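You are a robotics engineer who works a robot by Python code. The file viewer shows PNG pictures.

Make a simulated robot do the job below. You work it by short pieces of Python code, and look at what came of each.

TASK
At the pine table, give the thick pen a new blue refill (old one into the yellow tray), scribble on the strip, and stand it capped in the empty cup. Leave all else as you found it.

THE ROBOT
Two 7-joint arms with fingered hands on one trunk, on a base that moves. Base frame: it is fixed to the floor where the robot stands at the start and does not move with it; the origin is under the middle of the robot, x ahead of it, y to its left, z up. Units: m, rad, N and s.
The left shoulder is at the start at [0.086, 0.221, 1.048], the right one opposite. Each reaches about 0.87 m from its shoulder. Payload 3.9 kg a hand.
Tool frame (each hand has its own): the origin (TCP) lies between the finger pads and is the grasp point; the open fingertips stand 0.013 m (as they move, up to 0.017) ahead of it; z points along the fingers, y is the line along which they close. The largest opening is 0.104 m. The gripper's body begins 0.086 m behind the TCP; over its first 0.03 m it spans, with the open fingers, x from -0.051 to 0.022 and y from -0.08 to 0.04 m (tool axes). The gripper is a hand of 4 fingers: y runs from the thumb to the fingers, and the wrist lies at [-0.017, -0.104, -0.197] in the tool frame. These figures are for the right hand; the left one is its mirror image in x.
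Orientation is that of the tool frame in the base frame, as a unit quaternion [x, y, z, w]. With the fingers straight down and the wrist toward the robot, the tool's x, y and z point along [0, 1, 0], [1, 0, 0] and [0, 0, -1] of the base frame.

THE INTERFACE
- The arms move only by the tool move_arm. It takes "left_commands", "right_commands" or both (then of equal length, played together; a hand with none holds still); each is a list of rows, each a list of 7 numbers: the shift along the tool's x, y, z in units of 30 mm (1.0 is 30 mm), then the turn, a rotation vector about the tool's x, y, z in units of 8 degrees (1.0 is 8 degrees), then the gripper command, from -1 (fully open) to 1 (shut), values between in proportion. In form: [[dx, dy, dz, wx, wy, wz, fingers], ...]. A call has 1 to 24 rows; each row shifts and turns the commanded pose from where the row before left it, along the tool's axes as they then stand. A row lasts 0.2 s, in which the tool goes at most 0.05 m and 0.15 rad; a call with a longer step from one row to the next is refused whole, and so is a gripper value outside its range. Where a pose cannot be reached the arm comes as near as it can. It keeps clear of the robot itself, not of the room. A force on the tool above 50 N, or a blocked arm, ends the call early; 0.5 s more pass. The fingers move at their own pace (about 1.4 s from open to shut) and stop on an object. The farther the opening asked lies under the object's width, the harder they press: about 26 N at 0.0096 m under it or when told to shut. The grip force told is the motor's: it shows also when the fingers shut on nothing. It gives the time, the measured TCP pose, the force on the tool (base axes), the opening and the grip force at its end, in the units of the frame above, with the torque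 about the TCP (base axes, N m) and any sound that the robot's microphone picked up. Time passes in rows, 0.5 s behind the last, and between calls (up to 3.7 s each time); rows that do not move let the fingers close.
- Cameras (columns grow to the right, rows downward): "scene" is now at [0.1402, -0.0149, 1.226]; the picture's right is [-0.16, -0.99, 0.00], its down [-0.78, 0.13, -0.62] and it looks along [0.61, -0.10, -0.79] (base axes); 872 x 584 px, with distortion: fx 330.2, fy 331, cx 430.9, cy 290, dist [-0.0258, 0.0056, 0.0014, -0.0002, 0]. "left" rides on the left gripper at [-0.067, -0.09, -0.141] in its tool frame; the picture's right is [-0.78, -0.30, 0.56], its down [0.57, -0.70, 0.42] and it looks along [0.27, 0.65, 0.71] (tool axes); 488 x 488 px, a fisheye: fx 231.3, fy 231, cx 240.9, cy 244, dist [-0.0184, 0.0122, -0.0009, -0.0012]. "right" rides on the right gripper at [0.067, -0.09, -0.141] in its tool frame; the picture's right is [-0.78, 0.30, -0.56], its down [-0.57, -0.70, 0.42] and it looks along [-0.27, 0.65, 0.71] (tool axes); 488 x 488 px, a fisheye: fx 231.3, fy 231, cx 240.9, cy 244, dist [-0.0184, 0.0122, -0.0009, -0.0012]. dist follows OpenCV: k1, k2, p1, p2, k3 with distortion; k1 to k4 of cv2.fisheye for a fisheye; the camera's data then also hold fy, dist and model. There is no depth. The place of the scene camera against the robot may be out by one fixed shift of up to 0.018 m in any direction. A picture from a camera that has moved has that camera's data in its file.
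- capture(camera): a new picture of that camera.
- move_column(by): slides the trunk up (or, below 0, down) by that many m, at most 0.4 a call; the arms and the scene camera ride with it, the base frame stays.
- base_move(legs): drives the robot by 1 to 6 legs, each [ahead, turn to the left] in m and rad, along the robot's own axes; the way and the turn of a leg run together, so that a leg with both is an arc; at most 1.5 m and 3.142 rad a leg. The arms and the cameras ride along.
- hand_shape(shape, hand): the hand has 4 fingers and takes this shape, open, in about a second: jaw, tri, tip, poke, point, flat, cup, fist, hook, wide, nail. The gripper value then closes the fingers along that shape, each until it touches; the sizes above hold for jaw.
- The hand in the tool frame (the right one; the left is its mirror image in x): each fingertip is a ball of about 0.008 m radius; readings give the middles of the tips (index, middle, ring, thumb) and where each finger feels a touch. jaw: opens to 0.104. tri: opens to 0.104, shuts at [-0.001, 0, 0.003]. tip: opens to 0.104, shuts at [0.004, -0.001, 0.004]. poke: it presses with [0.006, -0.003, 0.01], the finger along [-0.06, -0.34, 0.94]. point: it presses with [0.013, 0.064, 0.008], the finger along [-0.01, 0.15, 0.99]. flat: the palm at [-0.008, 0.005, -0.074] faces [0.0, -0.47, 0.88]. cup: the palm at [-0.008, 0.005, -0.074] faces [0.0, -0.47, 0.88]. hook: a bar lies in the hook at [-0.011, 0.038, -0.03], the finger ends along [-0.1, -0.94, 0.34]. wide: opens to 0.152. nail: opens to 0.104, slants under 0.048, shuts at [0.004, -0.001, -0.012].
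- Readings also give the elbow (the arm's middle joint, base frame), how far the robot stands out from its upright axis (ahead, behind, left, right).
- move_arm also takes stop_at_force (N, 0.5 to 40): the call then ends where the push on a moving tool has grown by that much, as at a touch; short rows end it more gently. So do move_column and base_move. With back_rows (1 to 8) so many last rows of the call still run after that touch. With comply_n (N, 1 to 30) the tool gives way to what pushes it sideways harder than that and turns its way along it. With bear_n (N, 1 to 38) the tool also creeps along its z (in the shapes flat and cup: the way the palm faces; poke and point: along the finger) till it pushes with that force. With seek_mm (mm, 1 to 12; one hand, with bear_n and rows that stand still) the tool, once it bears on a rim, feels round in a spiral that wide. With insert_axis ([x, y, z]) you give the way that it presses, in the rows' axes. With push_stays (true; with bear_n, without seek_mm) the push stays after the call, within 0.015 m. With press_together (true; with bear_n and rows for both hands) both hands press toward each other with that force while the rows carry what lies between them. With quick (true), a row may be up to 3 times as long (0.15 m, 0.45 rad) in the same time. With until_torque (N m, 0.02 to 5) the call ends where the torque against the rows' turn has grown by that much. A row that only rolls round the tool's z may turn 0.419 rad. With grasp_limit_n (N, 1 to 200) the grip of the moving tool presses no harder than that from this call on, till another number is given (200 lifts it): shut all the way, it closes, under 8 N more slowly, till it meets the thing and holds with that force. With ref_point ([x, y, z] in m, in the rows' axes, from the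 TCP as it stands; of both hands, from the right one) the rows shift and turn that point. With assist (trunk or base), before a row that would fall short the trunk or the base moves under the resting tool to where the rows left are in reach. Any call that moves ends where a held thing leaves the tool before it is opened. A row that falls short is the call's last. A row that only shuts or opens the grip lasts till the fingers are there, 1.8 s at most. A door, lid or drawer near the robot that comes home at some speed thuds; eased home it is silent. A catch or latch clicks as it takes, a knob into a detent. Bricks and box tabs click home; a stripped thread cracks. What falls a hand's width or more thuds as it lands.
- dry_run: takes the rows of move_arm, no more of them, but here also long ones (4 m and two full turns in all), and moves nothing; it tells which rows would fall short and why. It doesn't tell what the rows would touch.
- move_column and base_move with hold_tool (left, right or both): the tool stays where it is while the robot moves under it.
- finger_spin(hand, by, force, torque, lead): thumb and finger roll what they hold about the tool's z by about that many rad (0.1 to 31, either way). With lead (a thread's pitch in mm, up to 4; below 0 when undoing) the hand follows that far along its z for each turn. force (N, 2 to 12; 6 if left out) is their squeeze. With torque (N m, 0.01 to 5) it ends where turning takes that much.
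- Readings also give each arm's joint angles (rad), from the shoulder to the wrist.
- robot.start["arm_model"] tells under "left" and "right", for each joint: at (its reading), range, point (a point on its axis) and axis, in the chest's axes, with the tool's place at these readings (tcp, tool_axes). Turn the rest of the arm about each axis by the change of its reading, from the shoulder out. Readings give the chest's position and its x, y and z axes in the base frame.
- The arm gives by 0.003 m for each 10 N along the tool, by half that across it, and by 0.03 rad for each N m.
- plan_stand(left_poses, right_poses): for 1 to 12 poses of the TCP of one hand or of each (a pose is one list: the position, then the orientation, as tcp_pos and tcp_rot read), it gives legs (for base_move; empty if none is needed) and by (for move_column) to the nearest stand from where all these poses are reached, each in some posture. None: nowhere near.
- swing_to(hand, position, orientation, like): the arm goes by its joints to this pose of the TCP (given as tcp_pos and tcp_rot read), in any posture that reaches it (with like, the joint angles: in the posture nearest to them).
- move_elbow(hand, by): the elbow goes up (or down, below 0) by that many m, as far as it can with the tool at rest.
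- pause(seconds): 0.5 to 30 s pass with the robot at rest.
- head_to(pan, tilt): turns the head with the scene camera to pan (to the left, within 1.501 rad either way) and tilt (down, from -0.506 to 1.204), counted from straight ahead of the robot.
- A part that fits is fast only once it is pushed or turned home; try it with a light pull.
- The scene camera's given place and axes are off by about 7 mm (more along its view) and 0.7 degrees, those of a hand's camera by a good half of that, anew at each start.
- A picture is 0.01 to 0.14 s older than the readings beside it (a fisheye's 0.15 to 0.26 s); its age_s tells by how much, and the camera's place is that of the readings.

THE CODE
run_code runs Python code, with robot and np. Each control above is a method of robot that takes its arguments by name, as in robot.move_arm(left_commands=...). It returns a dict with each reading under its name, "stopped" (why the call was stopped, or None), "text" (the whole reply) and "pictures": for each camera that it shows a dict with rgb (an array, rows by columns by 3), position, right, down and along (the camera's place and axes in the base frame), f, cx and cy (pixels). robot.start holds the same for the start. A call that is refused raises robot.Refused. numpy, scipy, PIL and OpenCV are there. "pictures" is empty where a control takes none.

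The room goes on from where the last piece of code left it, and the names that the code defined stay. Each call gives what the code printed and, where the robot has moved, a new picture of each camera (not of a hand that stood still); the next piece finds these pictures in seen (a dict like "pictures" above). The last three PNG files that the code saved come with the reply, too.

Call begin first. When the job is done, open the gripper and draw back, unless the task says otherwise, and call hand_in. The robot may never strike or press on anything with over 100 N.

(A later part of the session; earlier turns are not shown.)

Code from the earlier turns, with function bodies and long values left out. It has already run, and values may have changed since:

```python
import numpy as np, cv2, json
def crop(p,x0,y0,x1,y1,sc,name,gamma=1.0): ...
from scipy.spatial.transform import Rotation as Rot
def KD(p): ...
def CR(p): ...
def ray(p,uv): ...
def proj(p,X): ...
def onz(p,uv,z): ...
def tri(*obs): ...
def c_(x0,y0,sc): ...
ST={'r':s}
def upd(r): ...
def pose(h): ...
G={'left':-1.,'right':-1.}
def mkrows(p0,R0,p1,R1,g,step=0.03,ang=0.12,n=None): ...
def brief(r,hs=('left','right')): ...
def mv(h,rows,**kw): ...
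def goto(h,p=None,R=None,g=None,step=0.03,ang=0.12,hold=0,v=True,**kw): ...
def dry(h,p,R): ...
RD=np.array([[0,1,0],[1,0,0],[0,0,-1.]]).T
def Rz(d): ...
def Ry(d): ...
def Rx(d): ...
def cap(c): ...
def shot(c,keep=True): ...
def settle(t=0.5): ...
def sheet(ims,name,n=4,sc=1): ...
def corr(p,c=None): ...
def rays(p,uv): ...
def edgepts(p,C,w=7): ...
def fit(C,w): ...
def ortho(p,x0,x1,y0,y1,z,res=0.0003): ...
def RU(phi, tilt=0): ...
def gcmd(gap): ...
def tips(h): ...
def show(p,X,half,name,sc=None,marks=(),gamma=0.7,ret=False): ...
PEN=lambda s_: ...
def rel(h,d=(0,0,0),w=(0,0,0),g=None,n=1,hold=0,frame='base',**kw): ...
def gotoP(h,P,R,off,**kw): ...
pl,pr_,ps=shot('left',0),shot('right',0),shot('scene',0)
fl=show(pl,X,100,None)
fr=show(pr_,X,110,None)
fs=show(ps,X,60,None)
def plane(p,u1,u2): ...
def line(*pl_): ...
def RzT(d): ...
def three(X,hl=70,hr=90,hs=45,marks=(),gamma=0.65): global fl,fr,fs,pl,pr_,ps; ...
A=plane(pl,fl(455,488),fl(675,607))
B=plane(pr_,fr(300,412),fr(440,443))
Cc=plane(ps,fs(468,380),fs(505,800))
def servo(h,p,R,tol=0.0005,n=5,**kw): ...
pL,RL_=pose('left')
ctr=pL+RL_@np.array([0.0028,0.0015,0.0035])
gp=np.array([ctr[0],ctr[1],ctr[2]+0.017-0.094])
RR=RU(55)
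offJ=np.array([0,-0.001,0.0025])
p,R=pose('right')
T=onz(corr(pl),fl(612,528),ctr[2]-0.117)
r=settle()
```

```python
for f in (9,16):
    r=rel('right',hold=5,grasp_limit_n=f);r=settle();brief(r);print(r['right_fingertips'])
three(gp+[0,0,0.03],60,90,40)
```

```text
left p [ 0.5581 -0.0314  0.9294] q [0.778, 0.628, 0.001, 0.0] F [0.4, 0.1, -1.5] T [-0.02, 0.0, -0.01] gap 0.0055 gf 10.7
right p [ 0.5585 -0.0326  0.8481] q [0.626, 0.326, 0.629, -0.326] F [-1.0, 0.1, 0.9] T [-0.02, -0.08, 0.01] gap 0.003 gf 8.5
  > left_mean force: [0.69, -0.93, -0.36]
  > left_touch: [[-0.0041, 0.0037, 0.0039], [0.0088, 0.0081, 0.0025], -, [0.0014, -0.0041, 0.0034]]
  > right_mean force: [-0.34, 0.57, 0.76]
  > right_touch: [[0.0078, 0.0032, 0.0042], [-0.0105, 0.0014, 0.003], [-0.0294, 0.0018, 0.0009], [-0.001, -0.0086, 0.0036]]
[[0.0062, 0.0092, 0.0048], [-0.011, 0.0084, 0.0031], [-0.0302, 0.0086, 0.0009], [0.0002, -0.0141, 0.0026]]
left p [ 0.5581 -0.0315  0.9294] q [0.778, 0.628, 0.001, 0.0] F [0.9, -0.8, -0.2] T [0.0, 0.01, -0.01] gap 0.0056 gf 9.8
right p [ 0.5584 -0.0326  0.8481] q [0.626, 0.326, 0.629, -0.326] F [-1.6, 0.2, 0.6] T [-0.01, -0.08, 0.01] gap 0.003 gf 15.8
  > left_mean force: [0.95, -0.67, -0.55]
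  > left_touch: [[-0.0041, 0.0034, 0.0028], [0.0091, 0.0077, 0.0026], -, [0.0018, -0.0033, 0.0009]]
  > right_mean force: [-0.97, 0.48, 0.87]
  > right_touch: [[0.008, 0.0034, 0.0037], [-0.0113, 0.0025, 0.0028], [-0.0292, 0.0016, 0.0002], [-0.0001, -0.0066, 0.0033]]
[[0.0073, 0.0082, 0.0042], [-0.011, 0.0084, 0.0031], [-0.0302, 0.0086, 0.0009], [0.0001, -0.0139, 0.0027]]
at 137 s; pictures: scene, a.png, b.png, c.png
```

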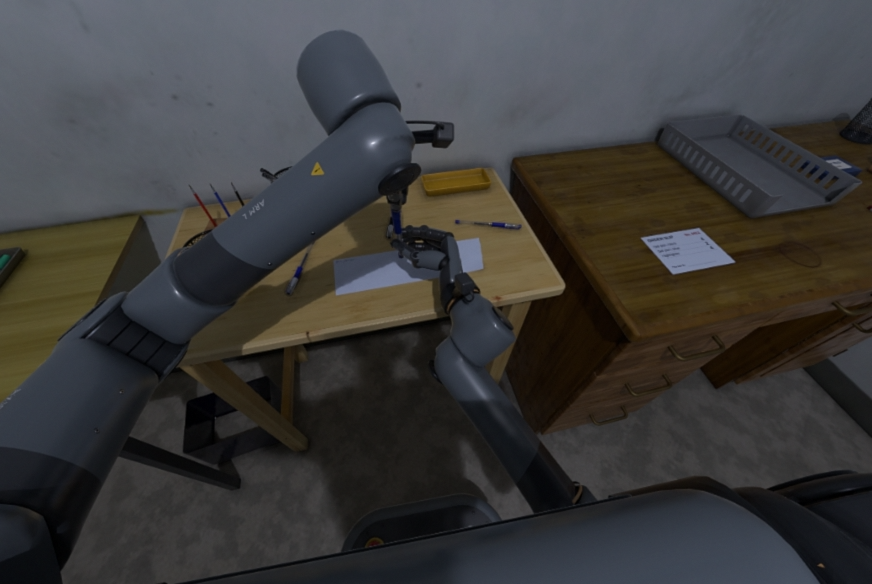

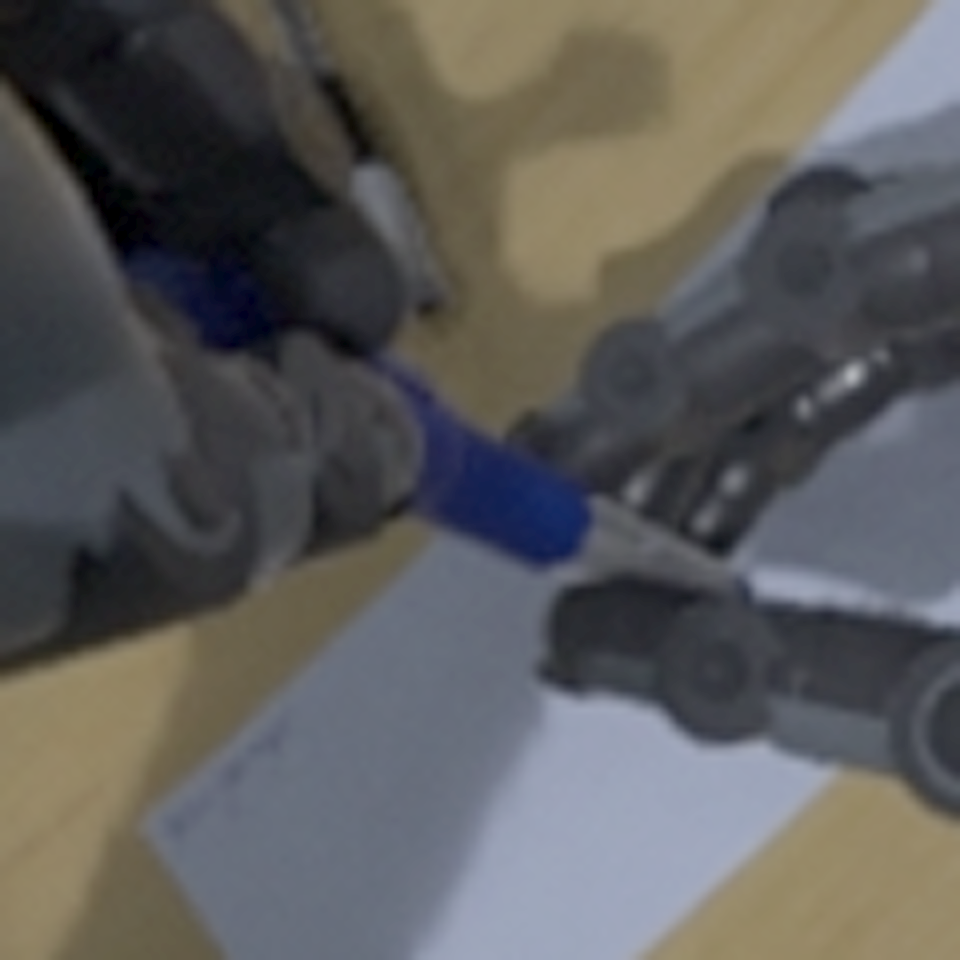

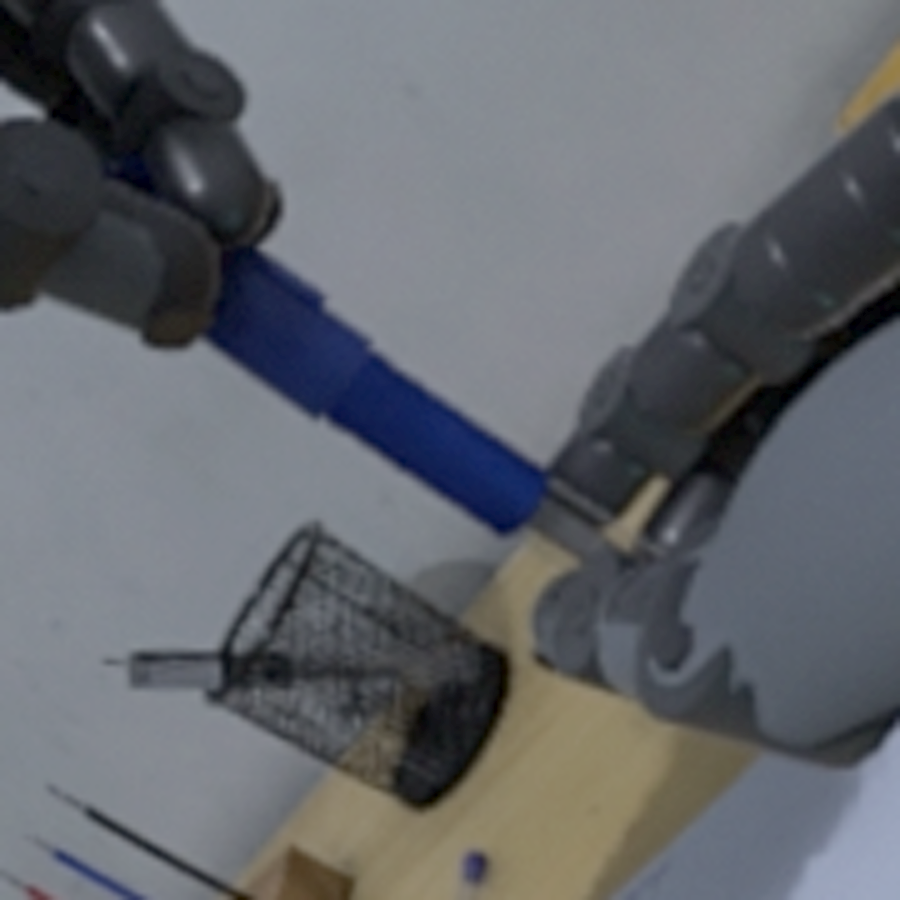

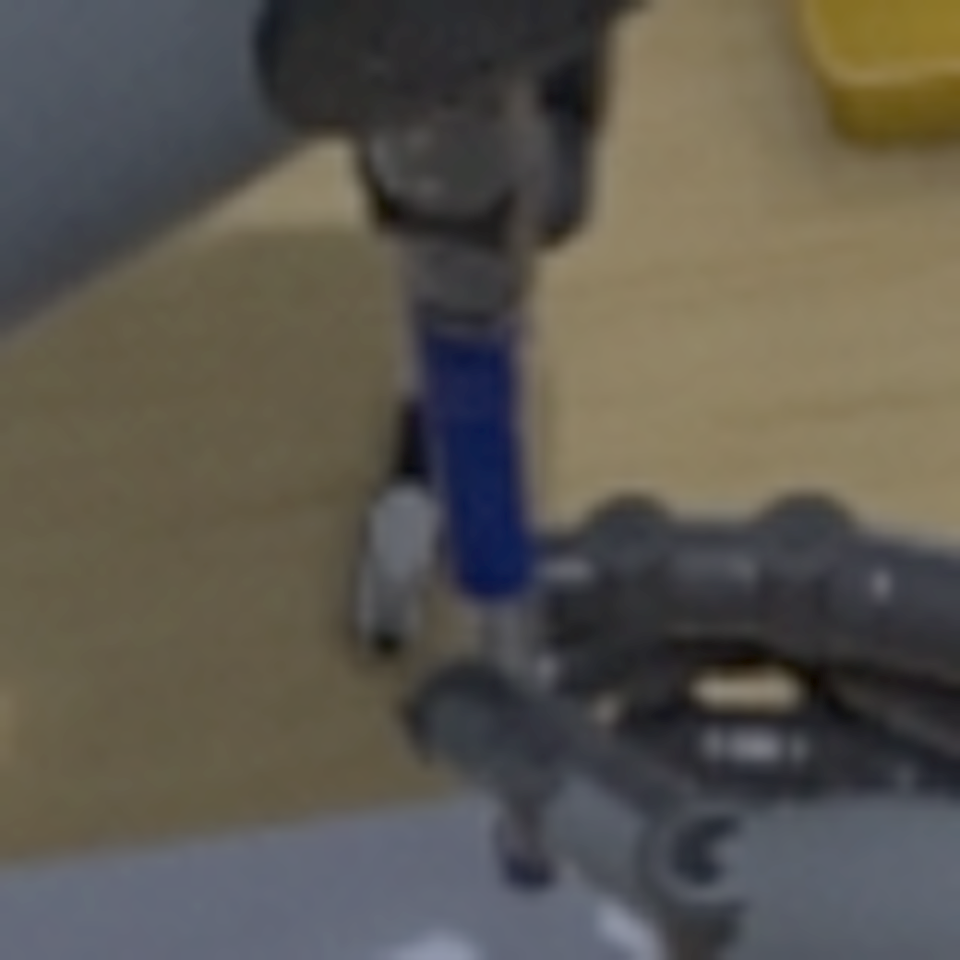

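```python
r=rel('right',hold=4,grasp_limit_n=20)
r=rel('left',g=gcmd(0.04),hold=4,grasp_limit_n=200);brief(r);print(r['right_fingertips'])
r=rel('left',(0,0,0.045),n=5);
r=goto('left',[0.555,-0.01,0.985],Rz(-70)@RD,hold=2,v=False);r=settle(1);brief(r);print(r['right_fingertips'])
three(gp+[0,0,0.05],60,90,40)
```

```text
left p [ 0.558  -0.0313  0.9296] q [0.778, 0.628, 0.001, 0.0] F [0.9, 0.6, 0.1] T [0.0, -0.01, 0.03] gap 0.0407 gf 0.1
right p [ 0.5586 -0.0327  0.8479] q [0.626, 0.326, 0.629, -0.326] F [-0.7, -0.7, -0.2] T [0.04, 0.0, 0.01] gap 0.0032 gf 20.4
  > left_mean force: [0.39, -0.15, -0.11]
  > right_mean force: [-0.32, -0.06, -0.03]
  > right_touch: [[0.008, 0.0038, 0.0044], [-0.0105, 0.0027, 0.0019], [-0.0299, 0.0009, 0.0008], [0.0004, -0.0067, 0.0037]]
  > left joints allow a turn about the tool's z of: [2.793, -2.269]
[[0.0085, 0.009, 0.0048], [-0.0113, 0.0074, 0.0035], [-0.0296, 0.0071, -0.0004], [0.0001, -0.0139, 0.0027]]
left p [ 0.5538 -0.0084  0.9863] q [0.985, 0.174, -0.001, -0.001] F [0.1, 0.0, 1.0] T [0.0, 0.0, -0.01] gap 0.0407 gf 0.1
right p [ 0.5586 -0.0327  0.8479] q [0.626, 0.326, 0.629, -0.326] F [0.5, -0.2, 0.4] T [-0.04, 0.01, -0.01] gap 0.0037 gf 20.1
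  > left_mean force: [0.21, 0.15, 0.24]
  > right_mean force: [-0.09, -0.14, -0.01]
  > right_touch: [[0.0075, 0.0041, 0.0037], [-0.0109, 0.0034, 0.0031], [-0.0295, 0.0024, -0.0011], [-0.0007, -0.0064, 0.0034]]
[[0.0085, 0.009, 0.0048], [-0.0109, 0.0086, 0.0035], [-0.0296, 0.0071, -0.0004], [-0.0005, -0.0124, 0.0029]]
at 145 s; pictures: scene, left, a.png, b.png, c.png
```

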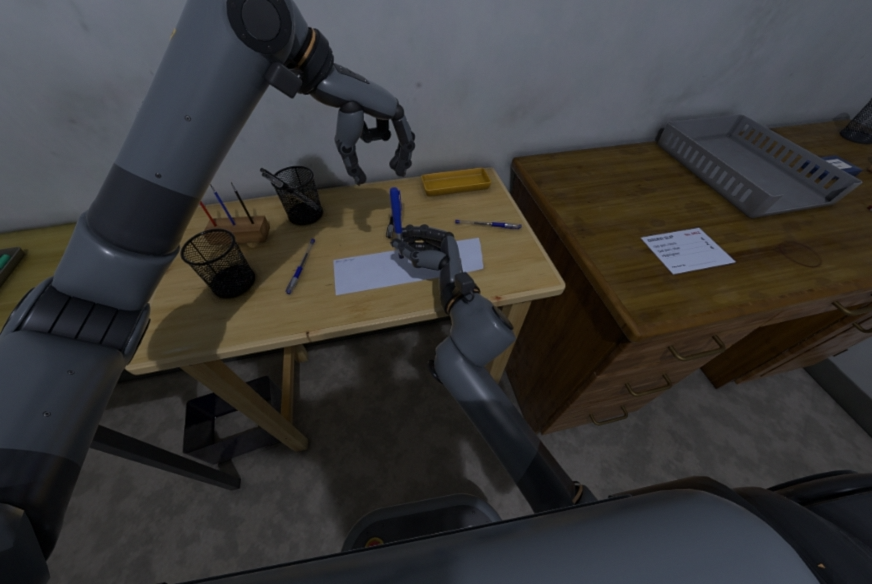

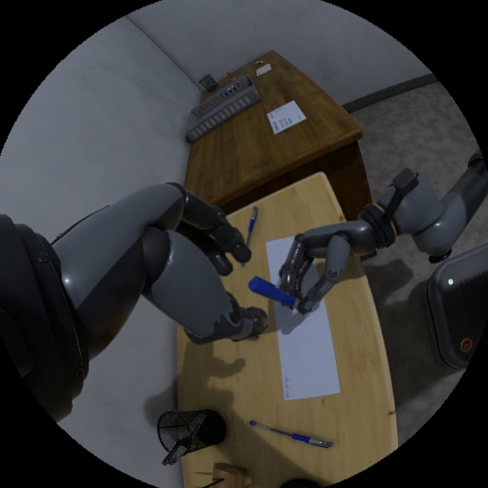

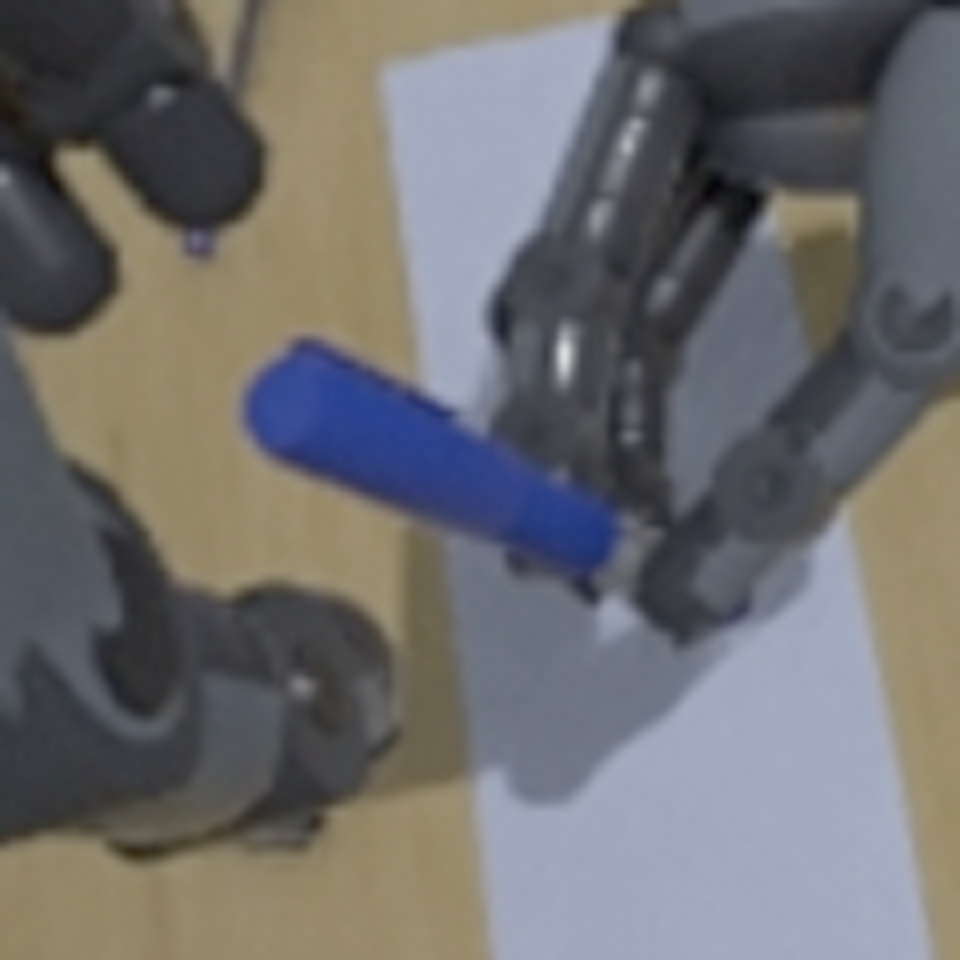

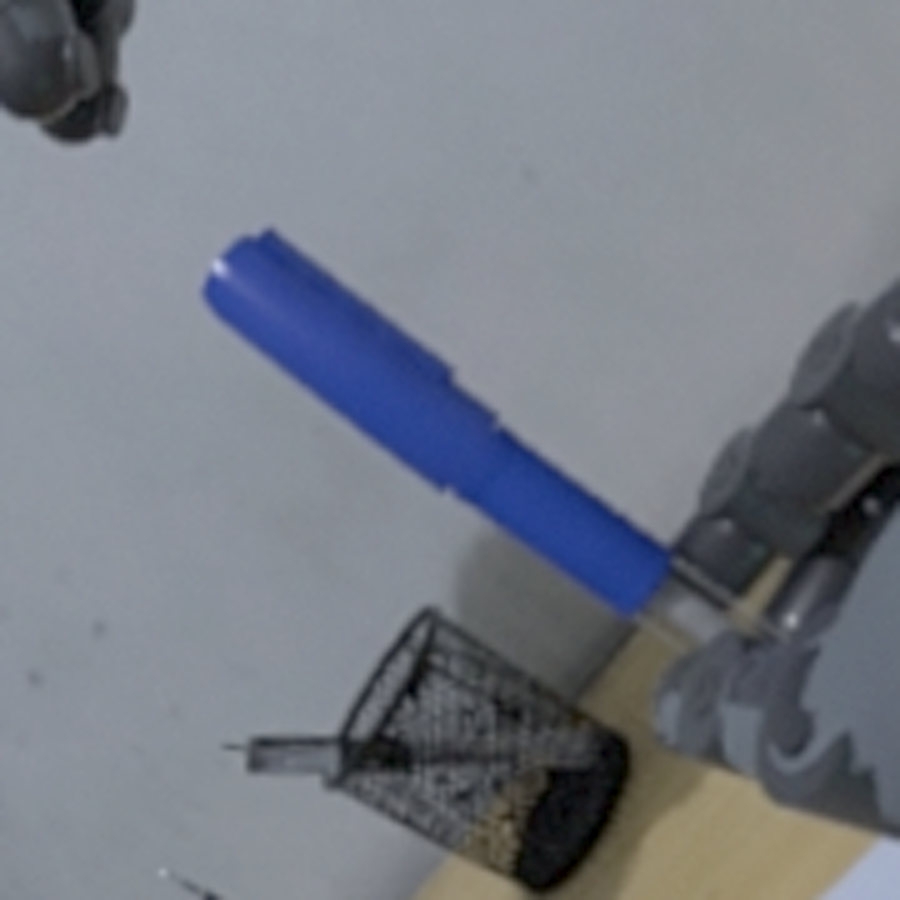

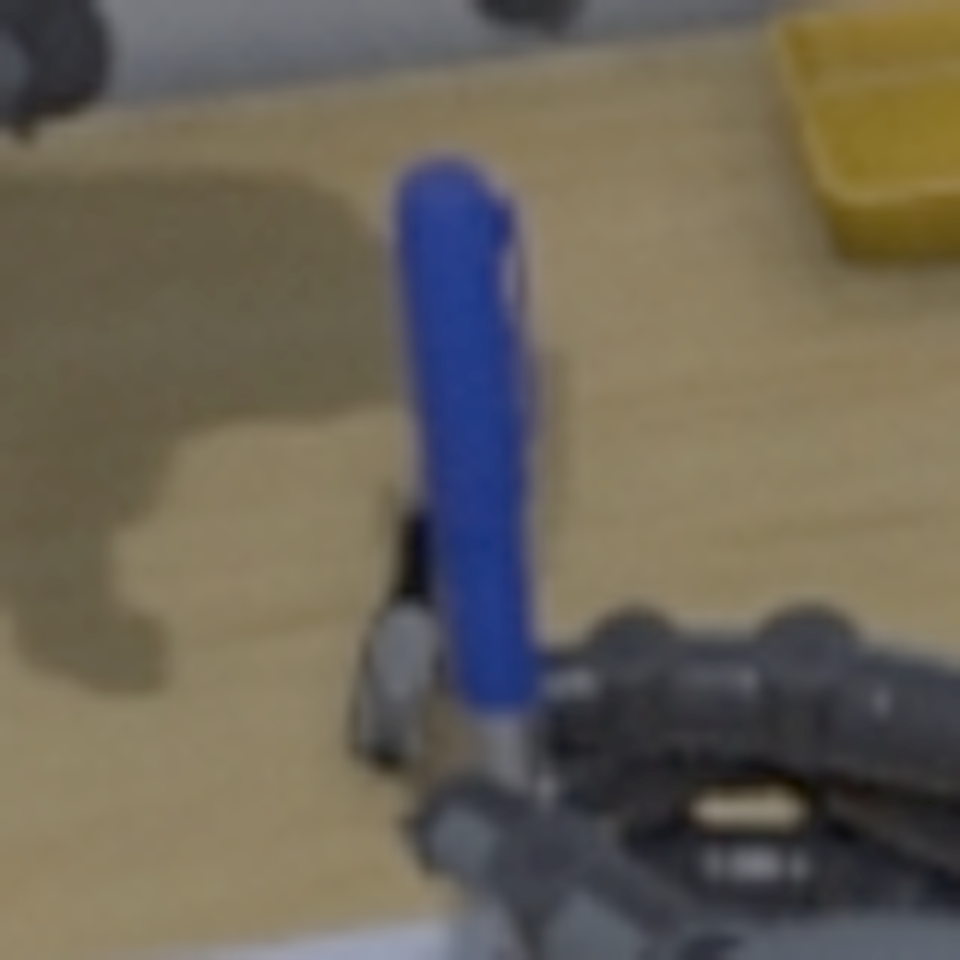

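```python
def T3(ul=None,ur=None,us=None):
    o=[(corr(p),f(*u)) for p,f,u in ((pl,fl,ul),(pr_,fr,ur),(ps,fs,us)) if u is not None]
    X,e=tri(*o);return X,(e*1000).round(1)
def intool(h,X):
    p,R=pose(h);return R.T@(np.array(X)-p)
top=T3((283,405),(228,268));ge=T3((583,538),(645,586))
print(top,ge,T3((283,405),(228,268),(443,192)))
X=top[0];l=line(plane(pl,fl(283,405),fl(583,538)),plane(pr_,fr(228,268),fr(645,586)));print(l)
print(intool('right',top[0]),intool('right',ge[0]),pose('right')[1].T@l[1])
print('clip',T3((303,345),(272,232))[0]-top[0])
```

```text
(array([ 0.5662, -0.0288,  0.9427]), array([0.4, 0.4])) (array([ 0.5589, -0.0291,  0.8646]), array([0.1, 0.1])) (array([ 0.566 , -0.0286,  0.9425]), array([0.2, 0.7, 0.6]))
(array([ 0.5668, -0.0289,  0.9426]), array([0.0987, 0.0027, 0.9951]))
[0.0948 0.0041 0.0079] [ 0.0166 -0.0018  0.0031] [0.9947 0.0811 0.0627]
clip [-0.0013 -0.0089 -0.0031]
at 145 s; pictures: none, as the robot has not moved
```

```python
def align(a,b):
    a=np.array(a,float)/np.linalg.norm(a);b=np.array(b,float)/np.linalg.norm(b);v=np.cross(a,b);n=np.linalg.norm(v)
    return Rot.from_rotvec(v/max(n,1e-12)*np.arctan2(n,a@b)).as_matrix()
penD=np.array([0.9955,0.075,0.058]);penD/=np.linalg.norm(penD);penO=np.array([0,-0.0028,0.0025])
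RR=align(RU(55)@penD,[0,0,1])@RU(55)
r=gotoP('right',[0.56,-0.03,0.85],RR,penO,step=0.004,ang=0.03,hold=2);r=settle()
three([0.56,-0.03,0.90],60,90,40,marks=[pose('right')[0]+pose('right')[1]@(penO+penD*t) for t in (0.017,0.046,0.0955)])
print([pose('right')[0]+pose('right')[1]@(penO+penD*t) for t in (0,0.0955)])
```

```text
right p [ 0.5599 -0.0332  0.8497] q [0.6, 0.339, 0.655, -0.311] F [-0.1, 0.0, 0.6] T [-0.03, 0.0, 0.0] gap 0.0037 gf 19.9
  > left_mean force: [0.15, 0.2, -0.18]
  > right_mean force: [-0.33, -0.14, -0.2]
  > right_touch: [[0.0073, 0.0042, 0.0035], [-0.0109, 0.0023, 0.0025], [-0.0298, 0.002, -0.0001], [-0.0014, -0.0069, 0.003]]
  > right joints allow a turn about the tool's z of: [2.269, -0.175]
   err mm [-0.9566  0.454  -0.365 ] deg 0.54
[array([ 0.5591, -0.0294,  0.8497]), array([ 0.5598, -0.0291,  0.9452])]
at 147 s; pictures: scene, right, a.png, b.png, c.png
```

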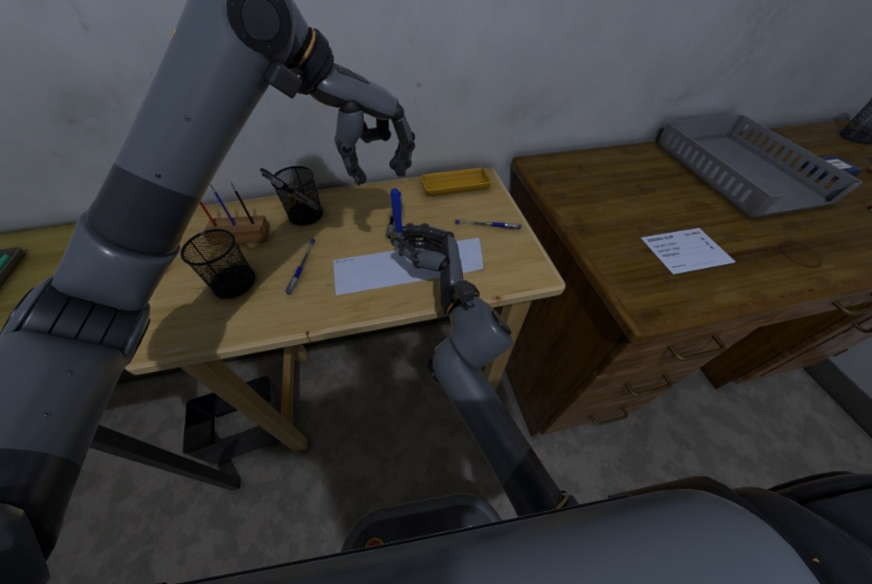

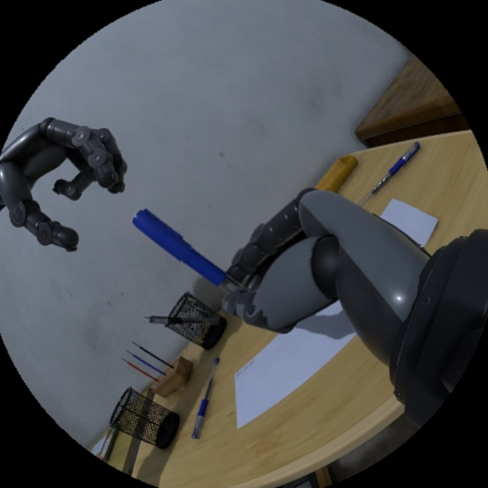

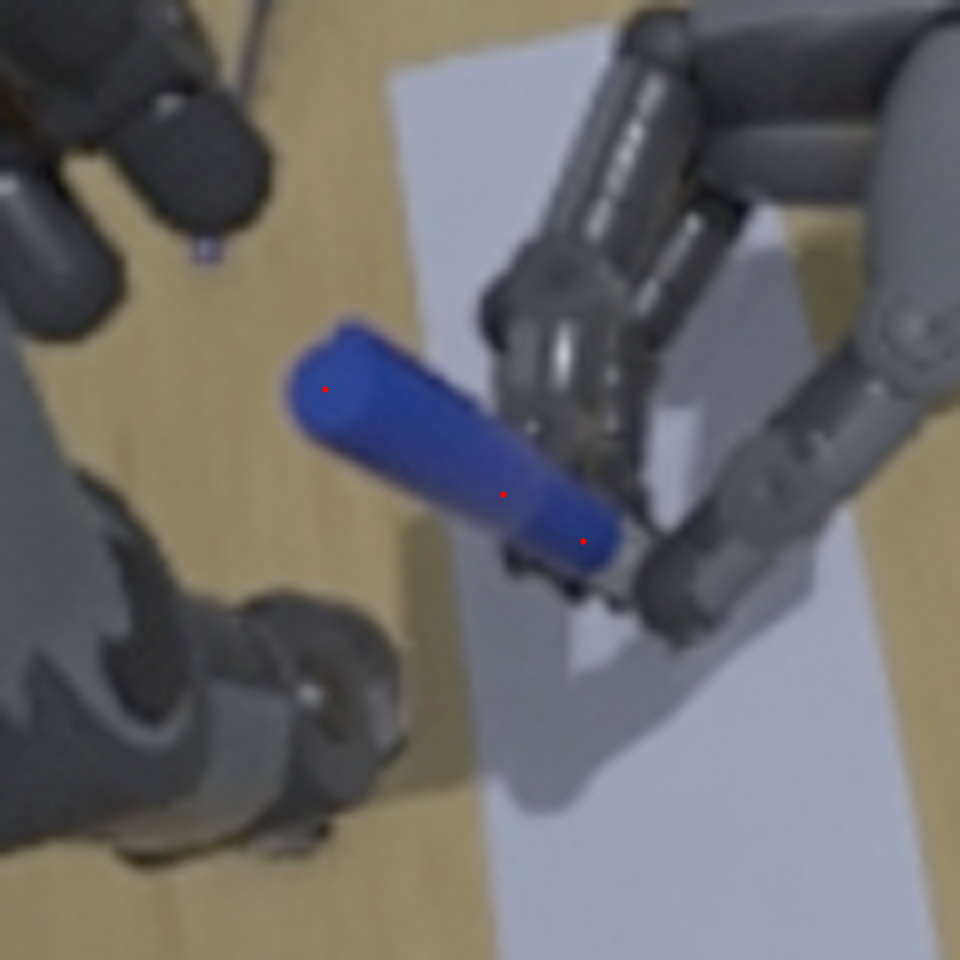

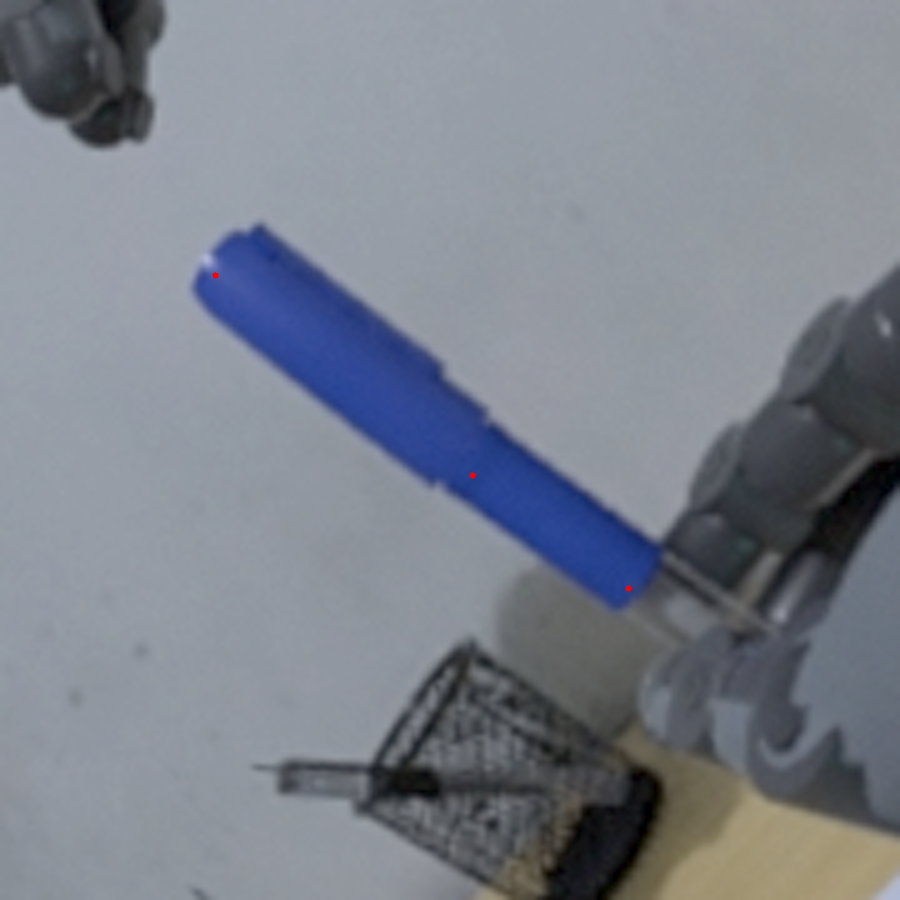

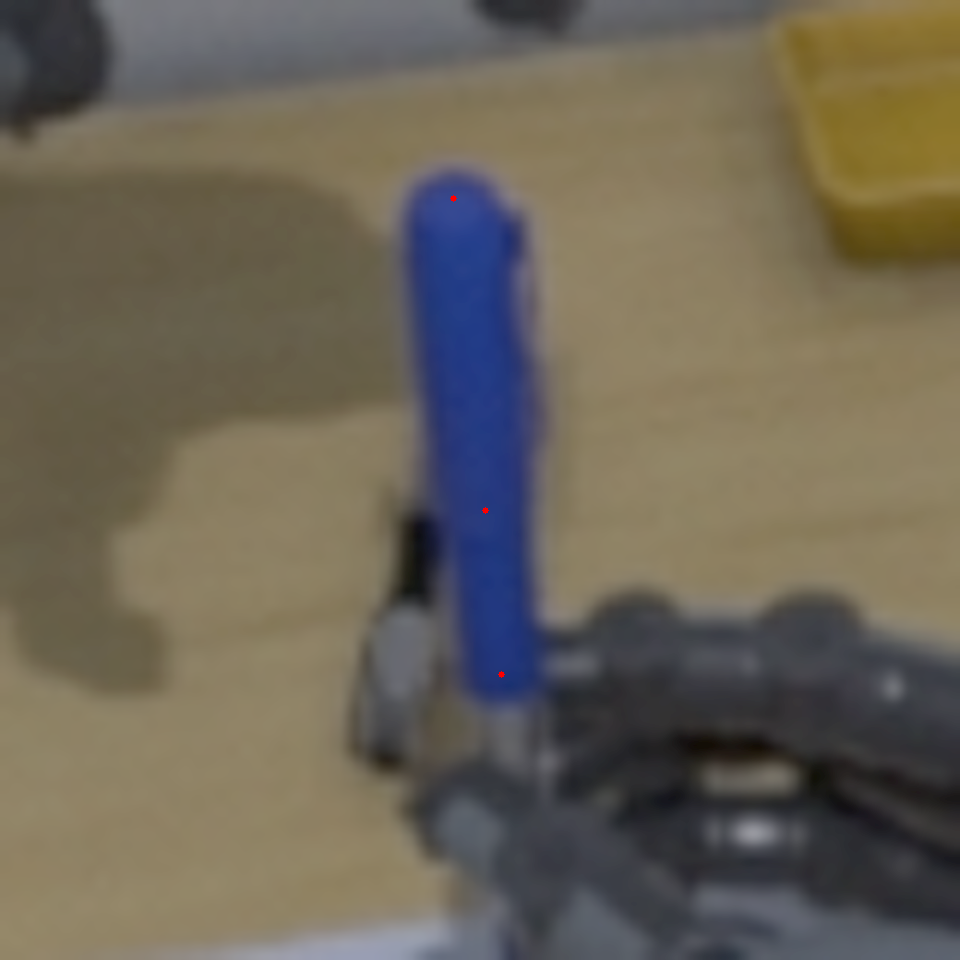

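```python
RL=Rz(-12)@RD;offT=np.array([0.0018,0.0012,0.0035])
r=gotoP('left',[0.5598,-0.030,0.975],RL,offT,hold=2,step=0.01,ang=0.1,g=gcmd(0.032),v=False)
r=gotoP('left',[0.5598,-0.030,0.924],RL,offT,hold=2,step=0.006,stop_at_force=3)
```

```text
left p [ 0.5582 -0.0338  0.9304] q [0.777, 0.629, -0.002, 0.001] F [-0.4, 0.5, 0.0] T [-0.02, 0.01, 0.0] gap 0.0315 gf 0.1
  > left_mean force: [0.29, 0.1, -0.14]
  > right_mean force: [0.35, -0.01, -0.46]
  > right_touch: [[0.0077, 0.0039, 0.0043], [-0.011, 0.0031, 0.0033], [-0.0296, 0.0013, 0.0006], [-0.001, -0.0079, 0.0027]]
  > left joints allow a turn about the tool's z of: [2.793, -2.269]
   err mm [-0.052  -2.2888  2.9   ] deg 0.26
at 152 s; pictures: scene, left
```

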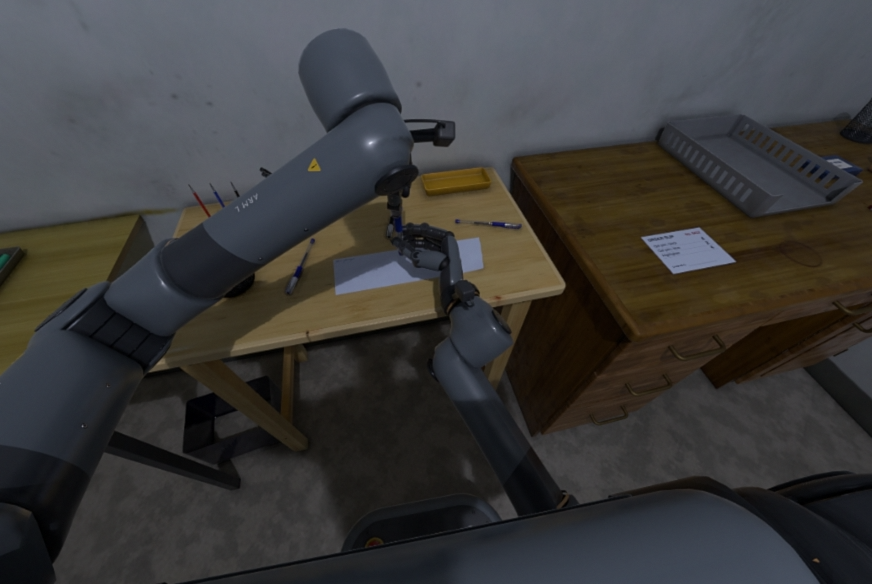

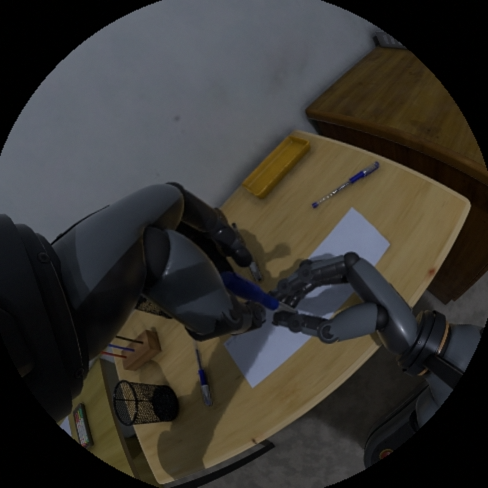

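```python
p00=pose('left')[0];cum=np.zeros(3)
for d in [(0,0,0),(0,1,0),(0,1,0),(0,1,0),(0,1,0),(0,-1,0),(0,-1,0),(0,-1,0),(0,0,-1),(0,0,-1),(0,0,-1),(1,0,0),(1,0,0),(-1,0,0),(-1,0,0),(0,0,0)]:
    r=rel('left',np.array(d)*0.001,hold=2);cum+=d
    print(d,cum,((pose('left')[0]-p00)*1000).round(1),r['left_joint angles'],r['chest position'])
```

```text
(0, 0, 0) [0. 0. 0.] [0. 0. 0.] [1.082, 0.503, -0.791, 1.963, 0.695, -1.761, 1.058] [-0.0005, -0.0007, 1.04]
(0, 1, 0) [0. 1. 0.] [-0.7  2.9 -1.4] [1.079, 0.504, -0.789, 1.969, 0.695, -1.763, 1.056] [-0.0005, -0.0007, 1.04]
(0, 1, 0) [0. 2. 0.] [-0.5  3.8 -1.4] [1.079, 0.506, -0.789, 1.97, 0.695, -1.761, 1.054] [-0.0005, -0.0007, 1.04]
(0, 1, 0) [0. 3. 0.] [-0.4  5.6 -1. ] [1.077, 0.51, -0.787, 1.97, 0.695, -1.761, 1.052] [-0.0005, -0.0007, 1.04]
(0, 1, 0) [0. 4. 0.] [ 0.8  5.5 -1.7] [1.075, 0.511, -0.785, 1.972, 0.696, -1.761, 1.052] [-0.0005, -0.0007, 1.04]
(0, -1, 0) [0. 3. 0.] [ 0.   4.3 -1.5] [1.075, 0.51, -0.787, 1.97, 0.695, -1.761, 1.052] [-0.0005, -0.0007, 1.04]
(0, -1, 0) [0. 2. 0.] [-0.5  4.1 -0.4] [1.079, 0.506, -0.787, 1.967, 0.696, -1.761, 1.054] [-0.0005, -0.0007, 1.04]
(0, -1, 0) [0. 1. 0.] [-0.3  2.6 -1. ] [1.08, 0.504, -0.789, 1.965, 0.695, -1.761, 1.054] [-0.0005, -0.0007, 1.04]
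(0, 0, -1) [ 0.  1. -1.] [ 0.5  2.3 -2.9] [1.079, 0.504, -0.791, 1.965, 0.693, -1.759, 1.054] [-0.0005, -0.0007, 1.04]
(0, 0, -1) [ 0.  1. -2.] [-1.5  3.4 -4.3] [1.075, 0.506, -0.792, 1.969, 0.691, -1.759, 1.056] [-0.0005, -0.0007, 1.04]
(0, 0, -1) [ 0.  1. -3.] [-1.4  1.8 -4.3] [1.08, 0.517, -0.803, 1.97, 0.698, -1.749, 1.065] [0.0006, -0.0001, 1.0399]
(1, 0, 0) [ 1.  1. -3.] [ 0.4  2.9 -4.8] [1.08, 0.515, -0.803, 1.967, 0.698, -1.745, 1.063] [0.0007, -0.0001, 1.0399]
(1, 0, 0) [ 2.  1. -3.] [ 0.9  2.6 -4.7] [1.084, 0.513, -0.803, 1.962, 0.7, -1.745, 1.061] [0.0007, -0.0001, 1.0399]
(-1, 0, 0) [ 1.  1. -3.] [ 1.1  2.  -4. ] [1.082, 0.515, -0.803, 1.965, 0.698, -1.747, 1.063] [0.0007, -0.0001, 1.0399]
(-1, 0, 0) [ 0.  1. -3.] [-0.6  1.  -3.2] [1.08, 0.515, -0.803, 1.97, 0.698, -1.749, 1.065] [0.0007, -0.0001, 1.0399]
(0, 0, 0) [ 0.  1. -3.] [-0.5  1.1 -3.3] [1.08, 0.515, -0.803, 1.97, 0.698, -1.749, 1.065] [0.0007, -0.0001, 1.0399]
at 164 s; pictures: scene, left
```

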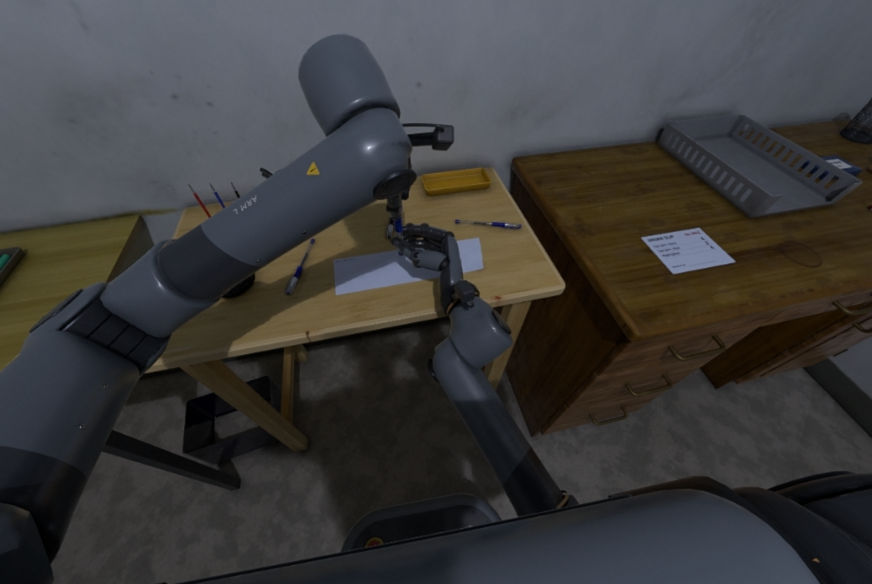

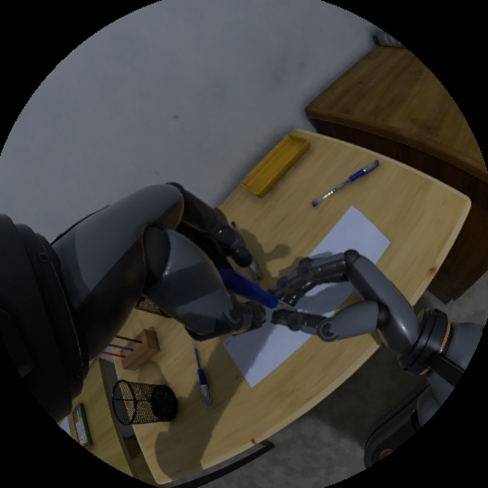

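```python
def raw(h,r=None):
    r=r or ST['r'];return np.array(r[h+'_tcp_pos'],float),Rot.from_quat(r[h+'_tcp_rot']).as_matrix()
SG=0.00065
EST={h:[*raw(h),SG**2] for h in ('left','right')}
EST['left']=[p00+np.array([-0.4,2.5,-4.2])/1000,raw('left')[1],0.0003**2]
def pose(h): return EST[h][0].copy(),EST[h][1].copy()
def reset(h): EST[h]=[*raw(h),SG**2]
def mv(h,rows,**kw):
    r=None
    for i in range(0,len(rows),24):
        rr=rows[i:i+24]
        r=upd(robot.move_arm(**{h+'_commands':rr},**kw))
        p,R,v=EST[h];dist=0;ang=0
        for w in rr:
            d=np.array(w[:3])*0.03;a_=np.array(w[3:6])*np.radians(8);p=p+R@d;R=R@Rot.from_rotvec(a_).as_matrix();dist+=np.linalg.norm(d);ang+=np.linalg.norm(a_)
        pm,Rm=raw(h)
        if r['stopped'] or any(k in kw for k in('bear_n','comply_n','ref_point')) or np.linalg.norm(pm-p)>0.0035: reset(h)
        elif dist+ang>0:
            v+=0.00012**2+(0.004*dist)**2+(0.001*ang)**2;k=v/(v+SG**2)
            EST[h]=[p+k*(pm-p),R@Rot.from_rotvec(k*Rot.from_matrix(R.T@Rm).as_rotvec()).as_matrix(),v*(1-k)]
        if r['stopped']: break
    G[h]=rows[-1][6]
    return r
def jig(h,n=2,ax=(0,0,1)):
    for i in range(n):
        rel(h,np.array(ax)*0.001,hold=1);rel(h,-np.array(ax)*0.001,hold=1)
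def shot(c,keep=False):
    p=dict(robot.capture(camera=c)['pictures'][c]);p['cam']=c
    if c!='scene':
        pm,Rm=raw(c);pe,Re=pose(c);dR=Re@Rm.T
        p['position']=pe+dR@(np.array(p['position'])-pm);p['right'],p['down'],p['along']=(dR@CR(p)).T;p['tp'],p['tR']=pe,Re
    return p
r=rel('left',g=gcmd(0.016),hold=1)
r=rel('left',g=1,hold=6,grasp_limit_n=8);r=settle();brief(r);print(r['left_fingertips'])
r=rel('left',hold=4,grasp_limit_n=13);r=settle();brief(r);print(r['left_fingertips'])
```

```text
left p [ 0.5577 -0.0328  0.927 ] q [0.777, 0.629, -0.002, 0.001] F [1.0, -0.4, -0.1] T [0.01, -0.04, 0.01] gap 0.006 gf 8.3
right p [ 0.5598 -0.0331  0.8499] q [0.6, 0.339, 0.655, -0.311] F [-0.6, 0.2, 0.4] T [0.01, -0.01, 0.0] gap 0.003 gf 20.1
  > left_mean force: [-0.2, -0.26, -0.14]
  > left_touch: [[-0.0046, 0.0049, 0.0044], [0.0079, 0.0064, 0.0047], -, [0.0027, -0.0056, 0.0019]]
  > right_mean force: [-0.17, 0.1, 0.0]
  > right_touch: [[0.0087, 0.0039, 0.0045], [-0.0107, 0.0031, 0.0035], [-0.0301, 0.0022, -0.0001], [-0.0009, -0.0065, 0.0036]]
[[-0.0083, 0.0093, 0.0041], [0.0112, 0.0108, 0.0042], [0.0301, -0.0043, -0.0644], [0.0, -0.0124, 0.0026]]
left p [ 0.5577 -0.0328  0.9271] q [0.777, 0.629, -0.002, 0.001] F [-1.0, -1.3, -0.5] T [0.04, 0.01, -0.03] gap 0.005 gf 12.9
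right p [ 0.5598 -0.0331  0.8499] q [0.6, 0.338, 0.655, -0.311] F [0.0, -0.3, 0.5] T [0.01, 0.01, 0.0] gap 0.003 gf 21.0
  > left_mean force: [0.52, -0.27, -0.2]
  > left_touch: [[-0.0048, 0.0028, 0.0038], [0.0092, 0.0064, 0.0047], -, [0.0025, -0.0061, 0.0027]]
  > right_mean force: [-0.47, 0.04, -0.1]
  > right_touch: [[0.0079, 0.0034, 0.0039], [-0.0106, 0.0024, 0.0026], [-0.03, 0.0018, -0.0004], [-0.0004, -0.007, 0.0028]]
[[-0.0067, 0.008, 0.0031], [0.0111, 0.0123, 0.0035], [0.0301, -0.0043, -0.0644], [0.0008, -0.0105, 0.0025]]
at 170 s; pictures: scene, left
```

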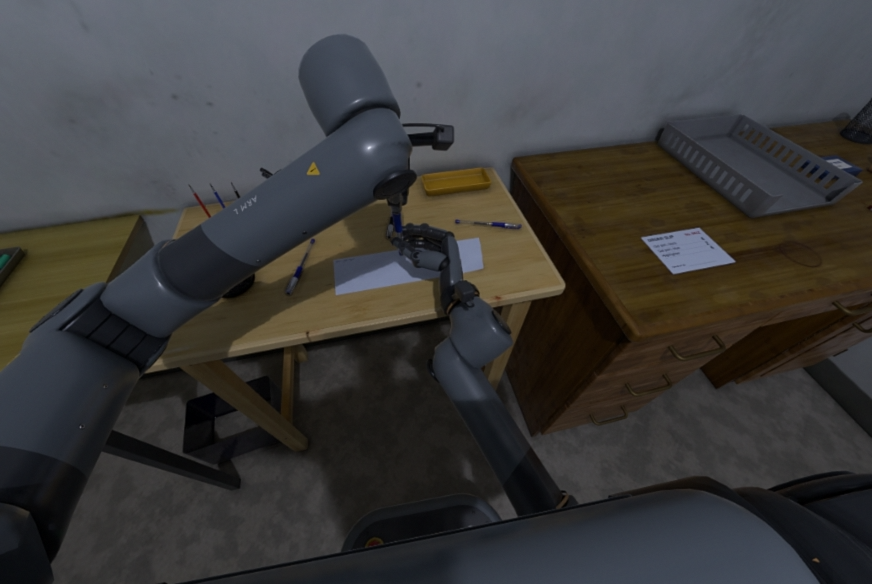

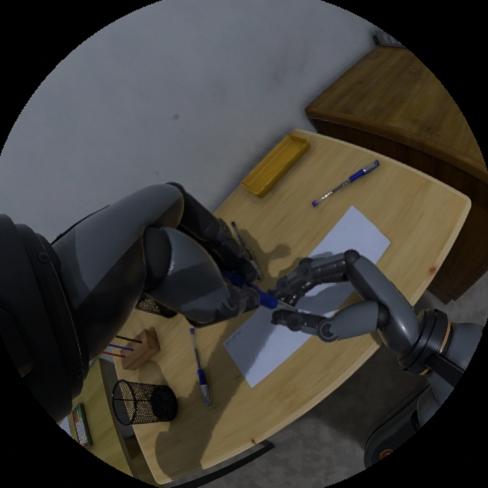

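```python
CAP0=dict(L=pose('left'),R=pose('right'))
def FF(r): 
    return 'FL',r.get('left_mean force'),'FR',r.get('right_mean force'),'gaps',r['left_finger_gap'],r['right_finger_gap'],[l for l in r['text'].split('\n') if 'sound' in l or 'stopped' in l or 'heard' in l]
for i in range(6):
    r=rel('left',(0,0,0.0015),hold=3);print(i,raw('left')[0][2],*FF(r))
    if r['stopped'] or abs(r['left_mean force'][2])>18: break
brief(r)
three([0.56,-0.03,0.90],60,90,40)
```

```text
0 0.9273 FL [0.18, 0.09, -0.98] FR [-0.3, 0.08, 0.74] gaps 0.0049 0.003 []
1 0.9271 FL [0.24, -0.22, -2.56] FR [-0.67, 0.02, 2.55] gaps 0.0049 0.003 []
2 0.9288 FL [0.37, -0.36, -3.93] FR [-0.4, 0.64, 3.87] gaps 0.0052 0.0031 []
3 0.9299 FL [0.67, -0.51, -5.33] FR [-0.21, 0.48, 5.23] gaps 0.0051 0.0031 []
4 0.9311 FL [-0.13, -0.39, -6.3] FR [0.01, 0.12, 6.41] gaps 0.0051 0.0031 []
5 0.935 FL [0.09, -0.32, -0.06] FR [0.04, 0.3, -0.21] gaps 0.0055 0.0031 ['heard: pop']
left p [ 0.5588 -0.0308  0.935 ] q [0.777, 0.629, -0.002, 0.001] F [-0.4, 0.3, 0.4] T [0.0, 0.0, 0.01] gap 0.0055 gf 12.5
right p [ 0.5604 -0.0323  0.8485] q [0.6, 0.34, 0.654, -0.311] F [1.2, 0.2, -0.3] T [0.0, 0.04, -0.03] gap 0.0031 gf 20.0
  > left_mean force: [0.09, -0.32, -0.06]
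  > left_touch: [[-0.0052, 0.0037, 0.0045], [0.0088, 0.0074, 0.0039], -, [0.0022, -0.0048, 0.0031]]
  > right_mean force: [0.04, 0.3, -0.21]
  > right_touch: [[0.0079, 0.0037, 0.0038], [-0.0106, 0.0029, 0.0031], [-0.0305, 0.002, 0.0006], [-0.001, -0.0064, 0.0031]]
  > left joints allow a turn about the tool's z of: [2.793, -2.269]
  > heard: pop
at 175 s; pictures: scene, left, a.png, b.png, c.png
```

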